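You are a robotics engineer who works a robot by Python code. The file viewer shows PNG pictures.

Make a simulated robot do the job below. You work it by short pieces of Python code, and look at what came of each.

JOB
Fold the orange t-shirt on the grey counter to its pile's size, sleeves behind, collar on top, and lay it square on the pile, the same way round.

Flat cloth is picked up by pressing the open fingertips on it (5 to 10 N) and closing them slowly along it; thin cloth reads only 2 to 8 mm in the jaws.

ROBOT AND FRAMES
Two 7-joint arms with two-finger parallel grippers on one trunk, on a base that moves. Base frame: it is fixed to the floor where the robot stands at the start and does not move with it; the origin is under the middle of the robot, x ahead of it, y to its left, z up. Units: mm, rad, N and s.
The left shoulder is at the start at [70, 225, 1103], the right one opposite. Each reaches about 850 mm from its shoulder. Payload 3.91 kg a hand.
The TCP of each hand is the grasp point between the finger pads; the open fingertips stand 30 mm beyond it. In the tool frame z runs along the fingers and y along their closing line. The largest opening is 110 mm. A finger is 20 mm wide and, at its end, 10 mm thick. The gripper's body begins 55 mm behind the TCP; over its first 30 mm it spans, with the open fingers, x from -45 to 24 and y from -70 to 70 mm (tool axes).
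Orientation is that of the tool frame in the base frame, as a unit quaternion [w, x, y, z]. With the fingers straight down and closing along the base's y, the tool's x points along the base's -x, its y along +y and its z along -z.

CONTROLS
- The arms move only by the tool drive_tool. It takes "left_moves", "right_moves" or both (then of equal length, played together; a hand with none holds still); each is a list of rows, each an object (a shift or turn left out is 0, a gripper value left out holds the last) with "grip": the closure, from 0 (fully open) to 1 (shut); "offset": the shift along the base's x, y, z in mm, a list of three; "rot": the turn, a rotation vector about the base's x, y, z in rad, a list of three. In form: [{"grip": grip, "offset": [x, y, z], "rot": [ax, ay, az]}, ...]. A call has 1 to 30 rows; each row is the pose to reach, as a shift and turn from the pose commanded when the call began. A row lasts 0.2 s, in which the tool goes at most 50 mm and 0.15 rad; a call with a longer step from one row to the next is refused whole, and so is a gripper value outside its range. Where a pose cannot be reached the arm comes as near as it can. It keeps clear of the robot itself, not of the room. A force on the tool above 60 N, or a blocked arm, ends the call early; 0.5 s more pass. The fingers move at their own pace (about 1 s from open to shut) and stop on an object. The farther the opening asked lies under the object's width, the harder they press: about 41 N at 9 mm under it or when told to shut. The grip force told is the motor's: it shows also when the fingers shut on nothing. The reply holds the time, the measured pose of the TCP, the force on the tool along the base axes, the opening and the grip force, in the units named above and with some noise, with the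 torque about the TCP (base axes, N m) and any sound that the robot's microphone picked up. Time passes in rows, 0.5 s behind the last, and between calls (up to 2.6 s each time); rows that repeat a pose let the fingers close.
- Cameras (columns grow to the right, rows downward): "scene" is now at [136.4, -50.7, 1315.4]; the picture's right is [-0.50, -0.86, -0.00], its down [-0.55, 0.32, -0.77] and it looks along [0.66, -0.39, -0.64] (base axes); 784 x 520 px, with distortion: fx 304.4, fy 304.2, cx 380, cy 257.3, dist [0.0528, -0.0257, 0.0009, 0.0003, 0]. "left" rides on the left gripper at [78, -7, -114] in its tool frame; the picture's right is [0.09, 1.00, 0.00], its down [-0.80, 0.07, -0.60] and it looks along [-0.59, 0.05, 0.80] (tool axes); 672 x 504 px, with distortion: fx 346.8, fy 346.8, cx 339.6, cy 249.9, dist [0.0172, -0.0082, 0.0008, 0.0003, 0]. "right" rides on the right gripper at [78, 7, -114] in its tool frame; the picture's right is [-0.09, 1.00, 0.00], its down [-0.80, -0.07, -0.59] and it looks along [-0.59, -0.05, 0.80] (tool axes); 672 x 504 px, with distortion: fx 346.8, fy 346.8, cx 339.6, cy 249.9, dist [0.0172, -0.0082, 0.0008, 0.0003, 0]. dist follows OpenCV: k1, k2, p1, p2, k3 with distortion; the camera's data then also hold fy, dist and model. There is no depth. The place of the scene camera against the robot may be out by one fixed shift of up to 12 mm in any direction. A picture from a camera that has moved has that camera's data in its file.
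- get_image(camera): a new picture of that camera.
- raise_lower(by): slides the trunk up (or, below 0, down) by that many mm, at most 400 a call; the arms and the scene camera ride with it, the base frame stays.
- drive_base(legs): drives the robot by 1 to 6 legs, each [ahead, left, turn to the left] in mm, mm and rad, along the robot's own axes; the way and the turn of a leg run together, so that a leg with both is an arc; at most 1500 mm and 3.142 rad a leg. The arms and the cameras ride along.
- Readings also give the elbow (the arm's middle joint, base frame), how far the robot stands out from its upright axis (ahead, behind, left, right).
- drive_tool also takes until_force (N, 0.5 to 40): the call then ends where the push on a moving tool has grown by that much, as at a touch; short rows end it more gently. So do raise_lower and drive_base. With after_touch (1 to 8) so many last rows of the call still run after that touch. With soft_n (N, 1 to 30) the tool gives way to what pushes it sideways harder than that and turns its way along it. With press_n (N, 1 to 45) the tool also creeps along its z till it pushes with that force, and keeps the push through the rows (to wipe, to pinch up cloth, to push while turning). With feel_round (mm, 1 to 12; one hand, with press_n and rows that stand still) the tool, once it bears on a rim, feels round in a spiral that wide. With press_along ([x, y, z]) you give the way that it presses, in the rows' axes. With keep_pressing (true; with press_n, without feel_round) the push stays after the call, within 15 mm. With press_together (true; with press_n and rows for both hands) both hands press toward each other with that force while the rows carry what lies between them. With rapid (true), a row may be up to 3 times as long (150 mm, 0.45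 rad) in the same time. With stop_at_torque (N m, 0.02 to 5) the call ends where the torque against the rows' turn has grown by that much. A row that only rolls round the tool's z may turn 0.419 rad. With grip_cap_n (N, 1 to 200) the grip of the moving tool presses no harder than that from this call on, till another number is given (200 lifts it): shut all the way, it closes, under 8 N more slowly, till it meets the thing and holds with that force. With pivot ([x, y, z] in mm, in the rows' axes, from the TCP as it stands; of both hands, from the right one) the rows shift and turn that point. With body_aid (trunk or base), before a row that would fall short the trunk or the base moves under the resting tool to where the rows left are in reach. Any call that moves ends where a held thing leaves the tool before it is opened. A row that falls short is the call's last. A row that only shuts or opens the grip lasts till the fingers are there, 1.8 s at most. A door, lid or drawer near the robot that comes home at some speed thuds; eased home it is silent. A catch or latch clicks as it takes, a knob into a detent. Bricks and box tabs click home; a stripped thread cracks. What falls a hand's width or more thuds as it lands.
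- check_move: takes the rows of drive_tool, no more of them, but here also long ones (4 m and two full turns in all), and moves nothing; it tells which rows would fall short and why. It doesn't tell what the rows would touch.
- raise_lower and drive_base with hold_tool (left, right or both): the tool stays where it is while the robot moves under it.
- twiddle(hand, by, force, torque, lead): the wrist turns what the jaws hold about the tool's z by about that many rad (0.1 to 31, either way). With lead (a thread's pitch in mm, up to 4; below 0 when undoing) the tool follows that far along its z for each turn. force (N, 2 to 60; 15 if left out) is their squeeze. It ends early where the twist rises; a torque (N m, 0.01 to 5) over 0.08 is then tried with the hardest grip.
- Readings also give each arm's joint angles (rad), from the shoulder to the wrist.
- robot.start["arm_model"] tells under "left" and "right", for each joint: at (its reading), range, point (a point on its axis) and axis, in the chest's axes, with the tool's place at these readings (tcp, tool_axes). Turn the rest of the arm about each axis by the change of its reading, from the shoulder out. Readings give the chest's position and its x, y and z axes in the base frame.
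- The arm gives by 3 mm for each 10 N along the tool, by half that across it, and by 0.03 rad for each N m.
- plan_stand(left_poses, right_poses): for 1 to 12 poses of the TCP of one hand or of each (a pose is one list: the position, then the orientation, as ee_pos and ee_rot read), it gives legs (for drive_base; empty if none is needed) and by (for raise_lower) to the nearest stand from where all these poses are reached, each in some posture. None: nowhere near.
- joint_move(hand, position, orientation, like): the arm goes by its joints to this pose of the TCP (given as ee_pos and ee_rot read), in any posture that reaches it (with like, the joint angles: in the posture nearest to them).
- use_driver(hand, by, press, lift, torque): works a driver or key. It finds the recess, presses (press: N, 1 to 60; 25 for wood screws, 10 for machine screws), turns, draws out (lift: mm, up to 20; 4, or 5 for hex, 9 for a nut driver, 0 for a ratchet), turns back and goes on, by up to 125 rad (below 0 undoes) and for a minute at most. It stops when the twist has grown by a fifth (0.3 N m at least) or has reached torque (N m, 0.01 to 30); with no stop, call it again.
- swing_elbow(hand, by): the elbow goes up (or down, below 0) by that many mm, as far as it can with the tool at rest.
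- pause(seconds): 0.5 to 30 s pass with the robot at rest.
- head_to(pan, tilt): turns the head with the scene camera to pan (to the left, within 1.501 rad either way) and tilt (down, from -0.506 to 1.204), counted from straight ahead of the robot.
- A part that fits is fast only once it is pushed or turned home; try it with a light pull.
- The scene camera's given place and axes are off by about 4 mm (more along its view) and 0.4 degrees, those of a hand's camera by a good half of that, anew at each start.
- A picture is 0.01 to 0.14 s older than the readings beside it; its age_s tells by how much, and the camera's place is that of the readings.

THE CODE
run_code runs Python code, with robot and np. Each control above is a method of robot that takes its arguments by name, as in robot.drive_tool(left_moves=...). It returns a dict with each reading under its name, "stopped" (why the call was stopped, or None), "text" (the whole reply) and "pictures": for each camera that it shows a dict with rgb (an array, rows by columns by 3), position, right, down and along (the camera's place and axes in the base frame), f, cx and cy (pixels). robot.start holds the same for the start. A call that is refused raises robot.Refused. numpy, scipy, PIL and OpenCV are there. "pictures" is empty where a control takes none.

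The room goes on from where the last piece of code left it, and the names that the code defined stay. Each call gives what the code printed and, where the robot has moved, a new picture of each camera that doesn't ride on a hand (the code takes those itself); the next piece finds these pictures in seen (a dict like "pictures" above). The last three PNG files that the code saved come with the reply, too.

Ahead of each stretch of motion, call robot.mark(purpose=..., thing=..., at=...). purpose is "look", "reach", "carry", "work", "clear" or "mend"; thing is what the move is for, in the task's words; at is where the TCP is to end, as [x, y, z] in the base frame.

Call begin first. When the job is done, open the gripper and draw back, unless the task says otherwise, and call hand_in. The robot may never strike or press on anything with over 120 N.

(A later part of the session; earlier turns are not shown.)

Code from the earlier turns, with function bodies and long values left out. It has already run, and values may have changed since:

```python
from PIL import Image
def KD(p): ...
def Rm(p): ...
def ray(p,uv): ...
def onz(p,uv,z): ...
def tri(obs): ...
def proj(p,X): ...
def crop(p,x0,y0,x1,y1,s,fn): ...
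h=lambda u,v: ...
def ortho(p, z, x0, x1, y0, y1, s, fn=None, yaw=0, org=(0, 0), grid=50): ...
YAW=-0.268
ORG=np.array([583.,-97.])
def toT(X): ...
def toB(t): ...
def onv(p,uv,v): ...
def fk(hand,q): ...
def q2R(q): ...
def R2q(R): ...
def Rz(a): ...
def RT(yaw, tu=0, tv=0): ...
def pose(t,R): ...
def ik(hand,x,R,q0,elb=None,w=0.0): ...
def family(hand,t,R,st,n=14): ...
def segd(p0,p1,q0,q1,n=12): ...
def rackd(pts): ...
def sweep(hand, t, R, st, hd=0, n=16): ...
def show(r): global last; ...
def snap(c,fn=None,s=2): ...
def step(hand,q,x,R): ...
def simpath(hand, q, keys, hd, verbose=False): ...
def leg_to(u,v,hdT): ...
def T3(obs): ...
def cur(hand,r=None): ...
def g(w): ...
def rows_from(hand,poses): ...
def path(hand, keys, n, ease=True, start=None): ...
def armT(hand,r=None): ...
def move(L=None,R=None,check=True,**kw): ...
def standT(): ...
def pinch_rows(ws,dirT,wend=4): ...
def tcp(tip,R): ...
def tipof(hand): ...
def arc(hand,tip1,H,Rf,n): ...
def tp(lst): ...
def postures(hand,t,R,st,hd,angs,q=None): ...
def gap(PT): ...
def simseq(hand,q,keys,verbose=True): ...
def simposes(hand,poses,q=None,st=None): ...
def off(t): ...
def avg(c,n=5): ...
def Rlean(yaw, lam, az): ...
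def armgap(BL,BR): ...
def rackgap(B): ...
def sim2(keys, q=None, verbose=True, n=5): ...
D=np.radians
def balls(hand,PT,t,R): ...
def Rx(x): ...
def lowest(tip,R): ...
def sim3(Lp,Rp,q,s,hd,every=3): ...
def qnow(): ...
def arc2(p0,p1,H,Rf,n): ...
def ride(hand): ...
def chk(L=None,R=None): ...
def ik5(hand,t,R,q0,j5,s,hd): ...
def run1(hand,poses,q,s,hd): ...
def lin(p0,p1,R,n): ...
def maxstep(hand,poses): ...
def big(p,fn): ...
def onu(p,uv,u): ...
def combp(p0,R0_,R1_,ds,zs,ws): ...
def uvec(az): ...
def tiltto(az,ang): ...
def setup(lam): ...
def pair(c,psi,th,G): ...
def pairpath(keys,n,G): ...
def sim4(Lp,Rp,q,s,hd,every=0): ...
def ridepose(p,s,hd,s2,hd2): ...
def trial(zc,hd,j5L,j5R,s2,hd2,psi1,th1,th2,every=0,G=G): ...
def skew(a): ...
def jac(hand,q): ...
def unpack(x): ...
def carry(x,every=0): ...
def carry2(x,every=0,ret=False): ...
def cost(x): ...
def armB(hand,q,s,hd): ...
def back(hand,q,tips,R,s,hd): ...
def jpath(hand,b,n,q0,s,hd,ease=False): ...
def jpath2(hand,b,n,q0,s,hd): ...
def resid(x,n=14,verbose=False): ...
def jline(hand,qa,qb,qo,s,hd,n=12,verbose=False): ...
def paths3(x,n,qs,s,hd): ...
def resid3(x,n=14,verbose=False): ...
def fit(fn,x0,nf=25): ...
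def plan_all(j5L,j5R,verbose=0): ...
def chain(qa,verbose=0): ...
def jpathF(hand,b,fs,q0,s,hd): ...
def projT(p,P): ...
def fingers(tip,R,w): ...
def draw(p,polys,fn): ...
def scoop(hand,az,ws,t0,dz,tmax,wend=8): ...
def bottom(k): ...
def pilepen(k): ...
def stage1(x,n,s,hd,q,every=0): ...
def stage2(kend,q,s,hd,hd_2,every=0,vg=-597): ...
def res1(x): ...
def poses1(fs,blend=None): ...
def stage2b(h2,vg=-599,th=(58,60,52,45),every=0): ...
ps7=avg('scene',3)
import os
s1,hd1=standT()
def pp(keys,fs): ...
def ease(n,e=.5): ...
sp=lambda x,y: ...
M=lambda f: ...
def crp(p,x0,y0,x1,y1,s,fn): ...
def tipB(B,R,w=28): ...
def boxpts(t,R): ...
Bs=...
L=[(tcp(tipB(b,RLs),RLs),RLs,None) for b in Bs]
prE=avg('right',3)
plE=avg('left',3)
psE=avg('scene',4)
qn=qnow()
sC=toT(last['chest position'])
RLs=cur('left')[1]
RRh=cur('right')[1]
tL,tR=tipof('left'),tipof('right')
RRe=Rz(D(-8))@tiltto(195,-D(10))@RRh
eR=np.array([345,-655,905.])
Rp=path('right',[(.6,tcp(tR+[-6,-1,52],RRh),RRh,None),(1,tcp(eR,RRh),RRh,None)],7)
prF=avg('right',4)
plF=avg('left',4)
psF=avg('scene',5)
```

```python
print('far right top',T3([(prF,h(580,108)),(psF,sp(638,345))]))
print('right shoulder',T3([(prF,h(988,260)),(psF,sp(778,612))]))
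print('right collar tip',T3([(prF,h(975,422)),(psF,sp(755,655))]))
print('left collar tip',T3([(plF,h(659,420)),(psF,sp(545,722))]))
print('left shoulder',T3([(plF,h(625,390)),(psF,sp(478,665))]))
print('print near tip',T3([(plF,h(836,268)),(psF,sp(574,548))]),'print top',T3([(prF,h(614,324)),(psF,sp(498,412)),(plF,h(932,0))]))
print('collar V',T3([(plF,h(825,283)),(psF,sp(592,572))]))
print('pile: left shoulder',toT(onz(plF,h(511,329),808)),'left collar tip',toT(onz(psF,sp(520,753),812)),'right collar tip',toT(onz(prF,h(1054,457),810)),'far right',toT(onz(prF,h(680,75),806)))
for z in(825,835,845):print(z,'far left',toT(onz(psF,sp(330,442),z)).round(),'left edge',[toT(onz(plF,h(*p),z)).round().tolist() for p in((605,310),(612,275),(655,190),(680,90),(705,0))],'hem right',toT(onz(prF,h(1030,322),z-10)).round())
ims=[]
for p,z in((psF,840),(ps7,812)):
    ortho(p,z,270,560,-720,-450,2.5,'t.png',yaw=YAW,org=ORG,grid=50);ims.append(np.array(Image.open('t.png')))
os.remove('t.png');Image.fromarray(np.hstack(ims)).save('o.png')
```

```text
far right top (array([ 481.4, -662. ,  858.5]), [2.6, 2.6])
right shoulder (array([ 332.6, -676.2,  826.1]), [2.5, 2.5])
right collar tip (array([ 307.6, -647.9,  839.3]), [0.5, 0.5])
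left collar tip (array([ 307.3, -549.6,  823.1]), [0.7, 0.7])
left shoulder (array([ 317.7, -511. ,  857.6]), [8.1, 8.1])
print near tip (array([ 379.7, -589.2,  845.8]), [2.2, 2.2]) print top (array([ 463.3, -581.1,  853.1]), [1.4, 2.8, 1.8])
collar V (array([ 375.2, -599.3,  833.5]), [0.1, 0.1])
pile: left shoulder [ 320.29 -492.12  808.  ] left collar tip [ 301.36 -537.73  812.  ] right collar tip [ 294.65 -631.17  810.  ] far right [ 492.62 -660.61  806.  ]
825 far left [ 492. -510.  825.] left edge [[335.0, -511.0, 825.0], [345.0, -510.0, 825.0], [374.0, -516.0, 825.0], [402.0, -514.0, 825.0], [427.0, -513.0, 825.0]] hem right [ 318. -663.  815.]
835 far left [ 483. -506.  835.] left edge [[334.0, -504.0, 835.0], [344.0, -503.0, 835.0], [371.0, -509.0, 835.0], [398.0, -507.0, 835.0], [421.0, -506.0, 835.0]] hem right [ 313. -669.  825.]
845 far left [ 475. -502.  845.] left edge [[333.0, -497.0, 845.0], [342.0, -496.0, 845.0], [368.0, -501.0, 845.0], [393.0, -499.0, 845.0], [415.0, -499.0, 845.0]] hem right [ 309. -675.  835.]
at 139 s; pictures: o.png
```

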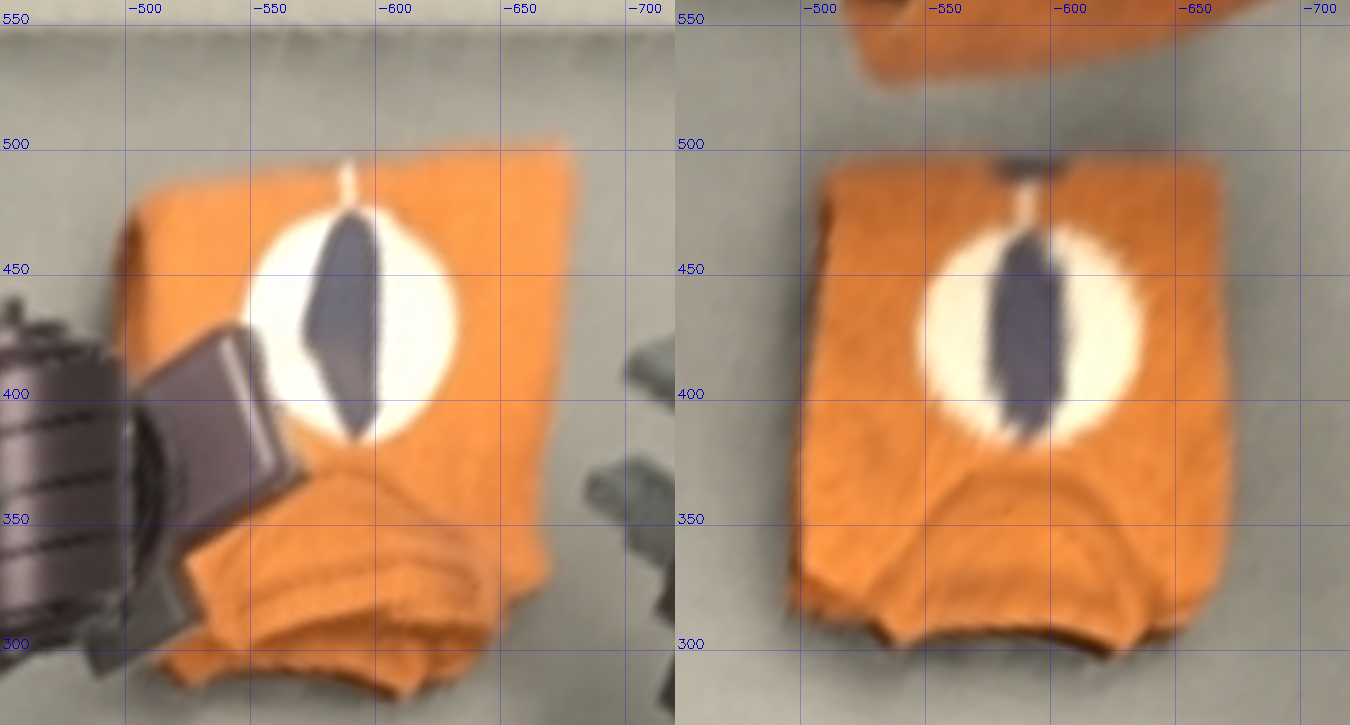

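```python
qn=qnow();sC=toT(last['chest position']);RLs=cur('left')[1];RRh=cur('right')[1]
RRe=Rz(D(-12))@tiltto(195,-D(12))@RRh;eR=np.array([215,-650,965.])
Rp=path('right',[(1,tcp(eR,RRe),RRe,None)],10);out=[]
cam=toT(psF['position'])
for u_ in(150,180,210):
 for v_ in(-450,-470,-490):
  for z_ in(915,940):
   for yw,tl in((20,8),(30,8),(30,15),(40,12)):
    RLe=Rz(D(yw))@tiltto(135,-D(tl))@RLs;eL=(u_,v_,z_)
    Lp=path('left',[(1,tcp(eL,RLe),RLe,None)],10)
    o,q=sim4(Lp,Rp,qn,sC,hd1);B=armB('left',q['left'],sC,hd1)[0];m=999
    for P in((310,-495,820),(400,-495,830),(490,-500,840),(305,-580,830)):
        d=np.array(P)-cam;tt=np.clip((B[:,:3]-cam)@d/(d@d),0,1);m=min(m,(np.linalg.norm(B[:,:3]-cam-tt[:,None]*d,axis=1)-B[:,3]).min())
    if o['rack']>=19 and o['j2L']>-.1 and o['arms']>50:out.append((round(m),eL,yw,tl,o,q['left'].round(2)))
out.sort(key=lambda a:-a[0])
for a in out[:8]:print(a)
print(q['right'],armB('right',q['right'],sC,hd1)[3][3])
big(avg('scene',2),'s.png')
```

```text
(32, (150, -490, 915), 40, 12, {'arms': 66, 'rack': 21, 'eL': 0, 'eR': 0, 'j2L': -0.06, 'j2R': 0.29, 'cam': 0}, array([ 0.59, -0.06, -1.43,  1.48,  0.52, -1.67, -0.76]))
(29, (150, -490, 915), 30, 8, {'arms': 74, 'rack': 20, 'eL': 0, 'eR': 0, 'j2L': 0.02, 'j2R': 0.29, 'cam': 0}, array([ 0.6 ,  0.02, -1.49,  1.56,  0.51, -1.57, -0.85]))
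(26, (150, -470, 915), 40, 12, {'arms': 86, 'rack': 20, 'eL': 0, 'eR': 0, 'j2L': 0.01, 'j2R': 0.29, 'cam': 0}, array([ 0.59,  0.01, -1.45,  1.56,  0.52, -1.68, -0.75]))
(23, (150, -450, 915), 40, 12, {'arms': 106, 'rack': 19, 'eL': 0, 'eR': 0, 'j2L': 0.08, 'j2R': 0.29, 'cam': 0}, array([ 0.59,  0.08, -1.47,  1.64,  0.53, -1.7 , -0.74]))
(21, (150, -490, 940), 40, 12, {'arms': 66, 'rack': 21, 'eL': 0, 'eR': 0, 'j2L': -0.06, 'j2R': 0.29, 'cam': 0}, array([ 0.62, -0.06, -1.42,  1.53,  0.48, -1.73, -0.74]))
(20, (150, -450, 915), 30, 15, {'arms': 110, 'rack': 19, 'eL': 0, 'eR': 0, 'j2L': 0.12, 'j2R': 0.29, 'cam': 0}, array([ 0.46,  0.12, -1.3 ,  1.72,  0.31, -1.61, -0.84]))
(17, (150, -470, 915), 30, 15, {'arms': 90, 'rack': 20, 'eL': 0, 'eR': 0, 'j2L': 0.05, 'j2R': 0.29, 'cam': 0}, array([ 0.47,  0.05, -1.29,  1.64,  0.32, -1.61, -0.84]))
(17, (150, -470, 940), 40, 12, {'arms': 86, 'rack': 20, 'eL': 0, 'eR': 0, 'j2L': 0.01, 'j2R': 0.29, 'cam': 0}, array([ 0.61,  0.01, -1.43,  1.62,  0.48, -1.75, -0.73]))
[ 0.06  0.34  0.27  1.8  -1.2  -0.75 -0.88] [-229.01 -551.81 1051.08]
at 139 s; pictures: s.png
```

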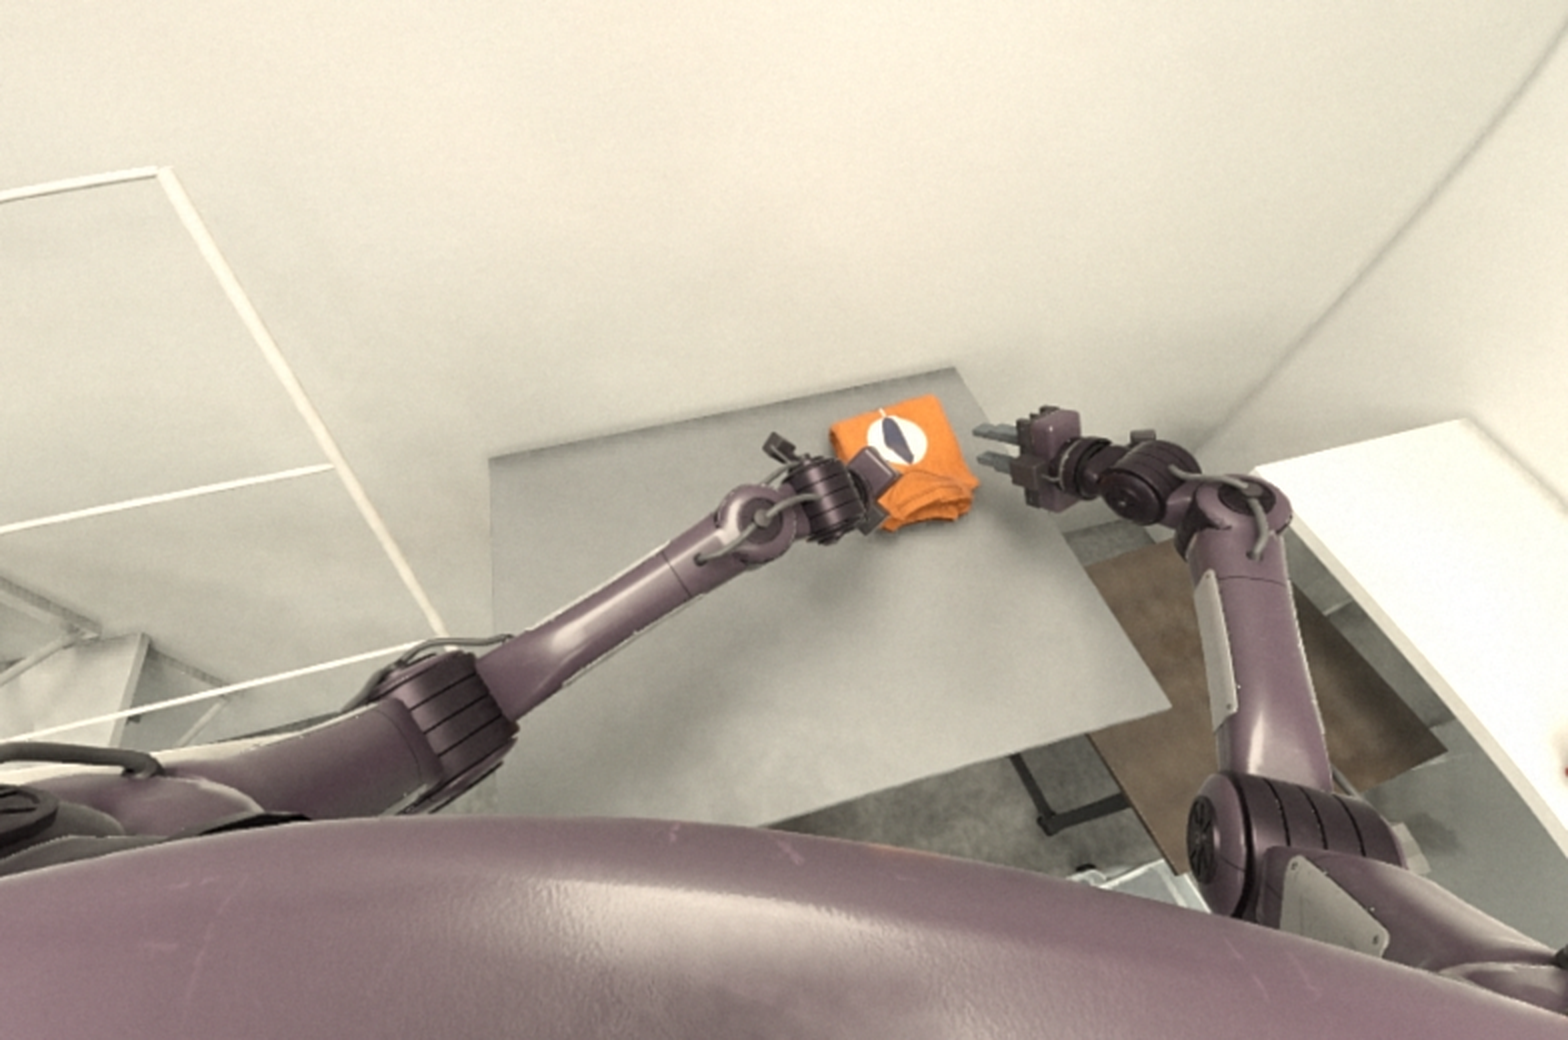

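```python
RLe=Rz(D(30))@tiltto(135,-D(11))@RLs;eL=np.array([158,-482,922.]);eR=np.array([225,-655,960.])
Lp=path('left',[(1,tcp(eL,RLe),RLe,None)],10);Rp=path('right',[(1,tcp(eR,RRe),RRe,None)],10)
Lp=[(t,R_,80 if i>=3 else None) for i,(t,R_,_) in enumerate(Lp)];Rp=[(t,R_,80 if i>=3 else None) for i,(t,R_,_) in enumerate(Rp)]
o,q=sim4(Lp,Rp,qn,sC,hd1);print(o,maxstep('left',Lp),maxstep('right',Rp))
assert o['rack']>=18 and o['arms']>50
robot.mark(purpose='clear',thing='folded orange t-shirt on the pile',at=toB(Rp[-1][0]).tolist())
r=move(Lp,Rp)
prG=avg('right',4);plG=avg('left',4);psG=avg('scene',6);big(prG,'r.png');big(plG,'l.png')
ims=[]
for p,z in((psG,835),(ps7,812)):
    ortho(p,z,270,560,-720,-450,2.5,'t.png',yaw=YAW,org=ORG,grid=50);ims.append(np.array(Image.open('t.png')))
os.remove('t.png');Image.fromarray(np.hstack(ims)).save('o.png')
```

```text
{'arms': 85, 'rack': 20, 'eL': 0, 'eR': 0, 'j2L': 0.04, 'j2R': 0.29, 'cam': 0} [np.float64(21.696332986248397), 0.07390708005699868] [np.float64(17.363603690180543), 0.03927022540367884]
t 141.9 stopped None base [326.0, -242.0, -0.649] chest [331.1, -245.8, 1330.0]
left T [ 144.  -477.1  948.3] elbT [  89.  -90. 1076.] F [0.0, -0.4, -0.4] w 79.7 gf 0.1 q [ 0.55  0.04 -1.36  1.62  0.36 -1.6  -0.82]
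right T [ 204.4 -657.   981.6] elbT [-224. -554. 1052.] F [1.2, 2.6, -0.5] w 79.9 gf 0.1 q [ 0.09  0.34  0.25  1.76 -1.18 -0.75 -0.91]
  | left joints allow a turn about the tool's z of: [3.665, -4.712]
  | right joints allow a turn about the tool's z of: [2.094, -2.618]
  | stands out: [600.0, 260.0, 280.0, 440.0]
rack clearance (centre line) 100
at 142 s; pictures: scene, r.png, l.png, o.png
```

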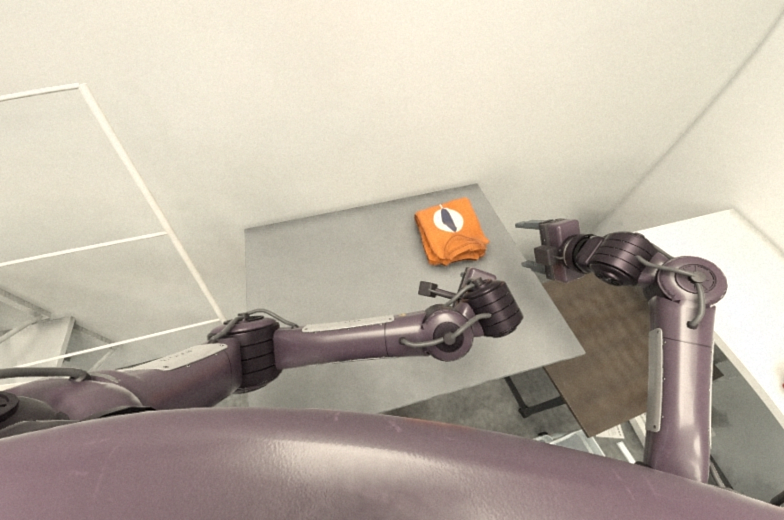

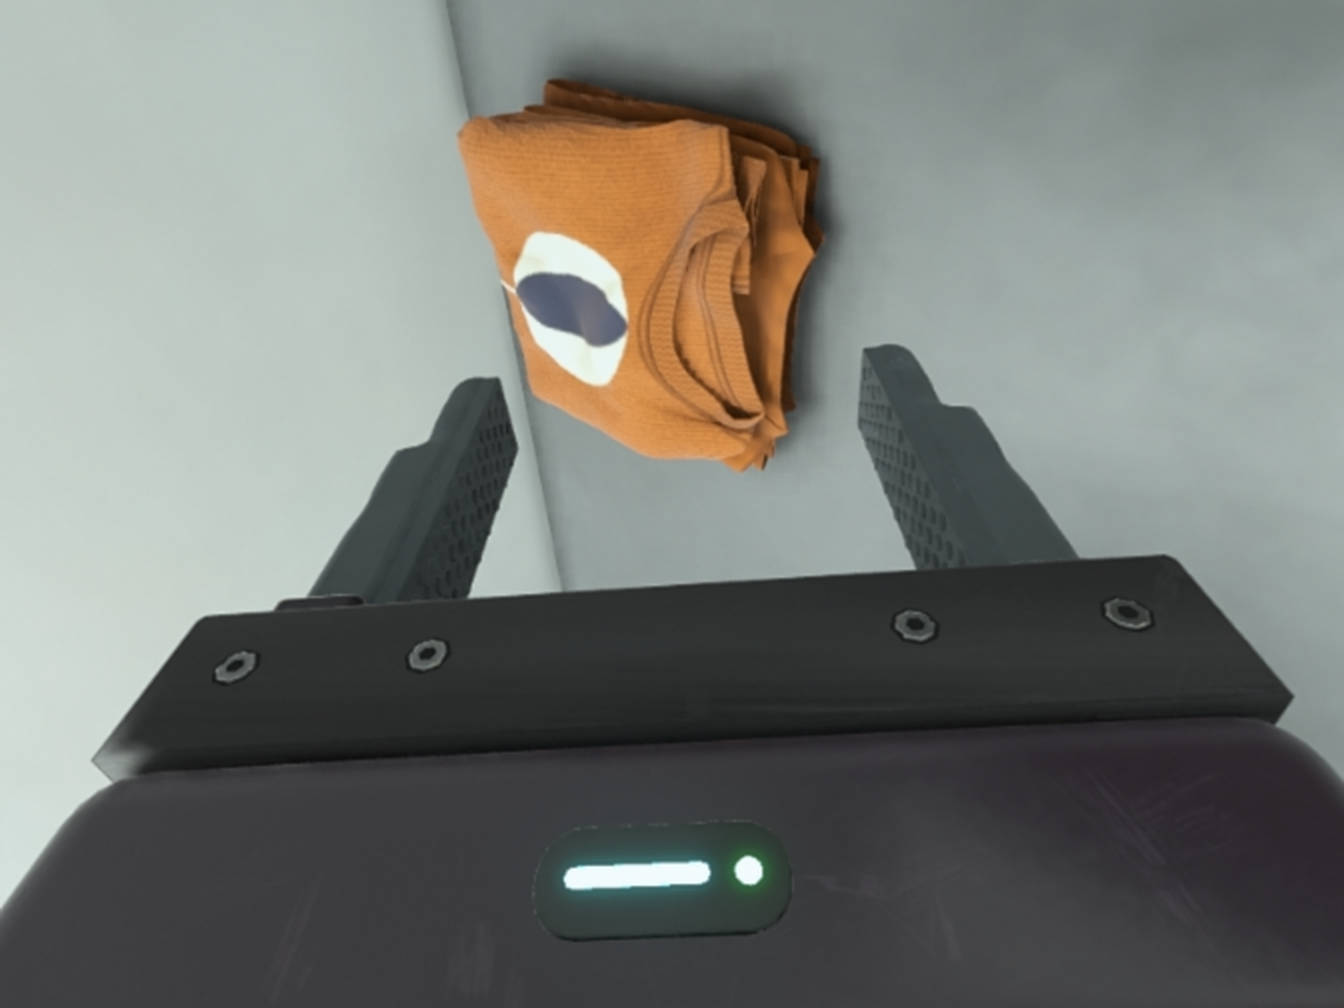

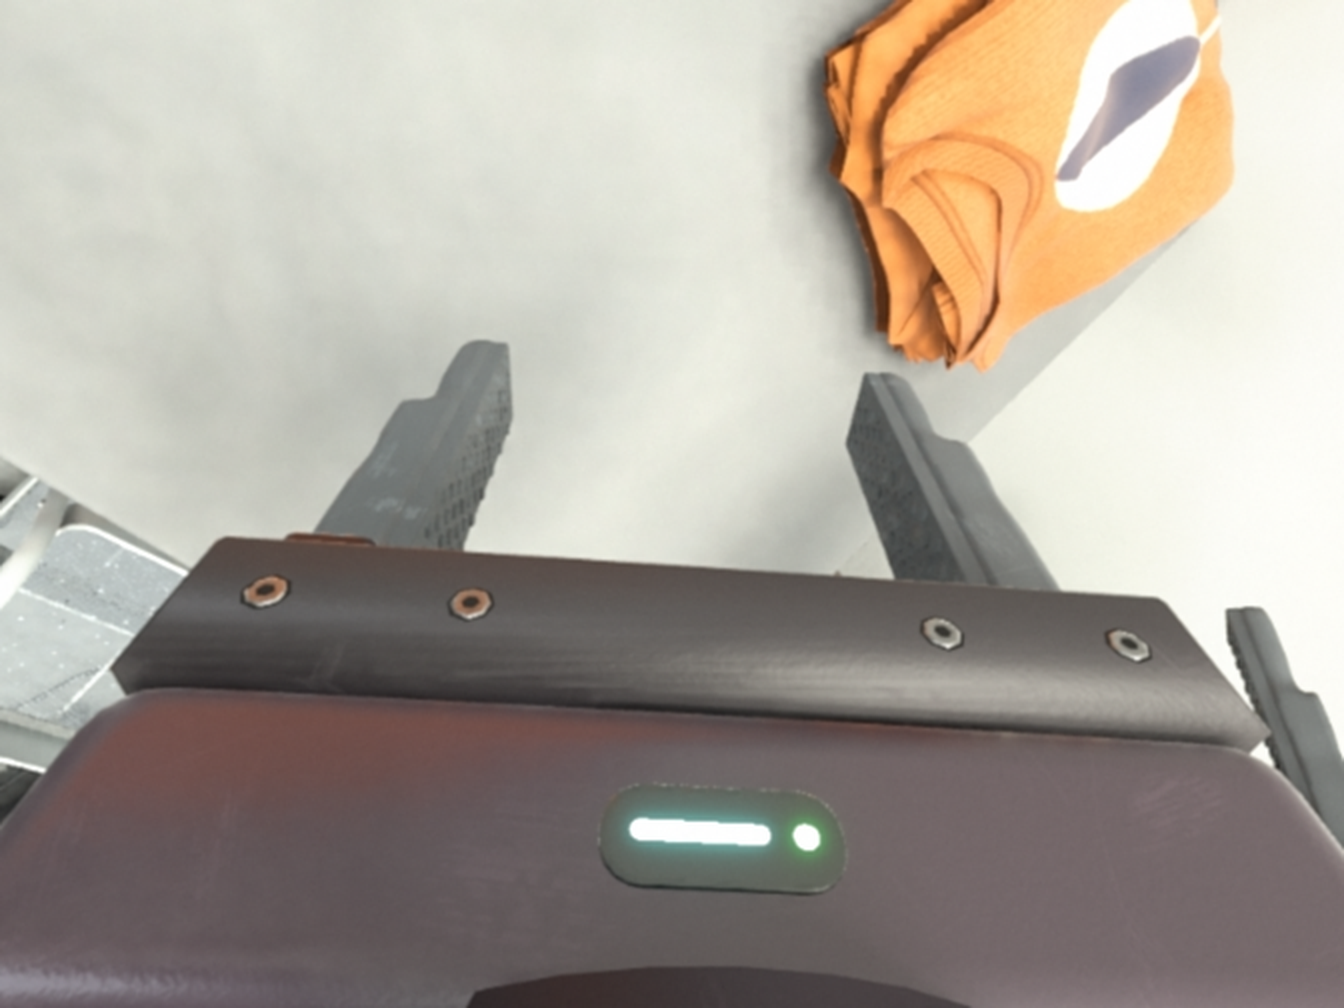

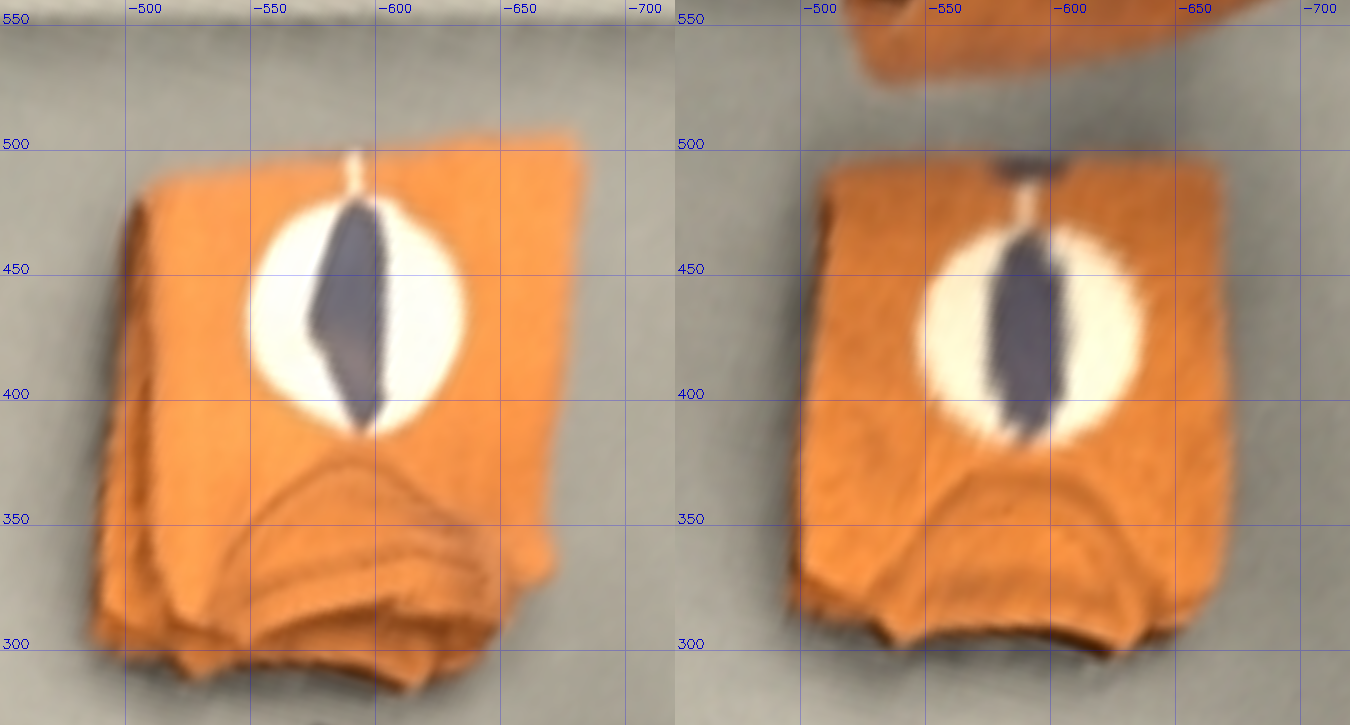

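Request:
hand_in()

```text
Handed in.
```

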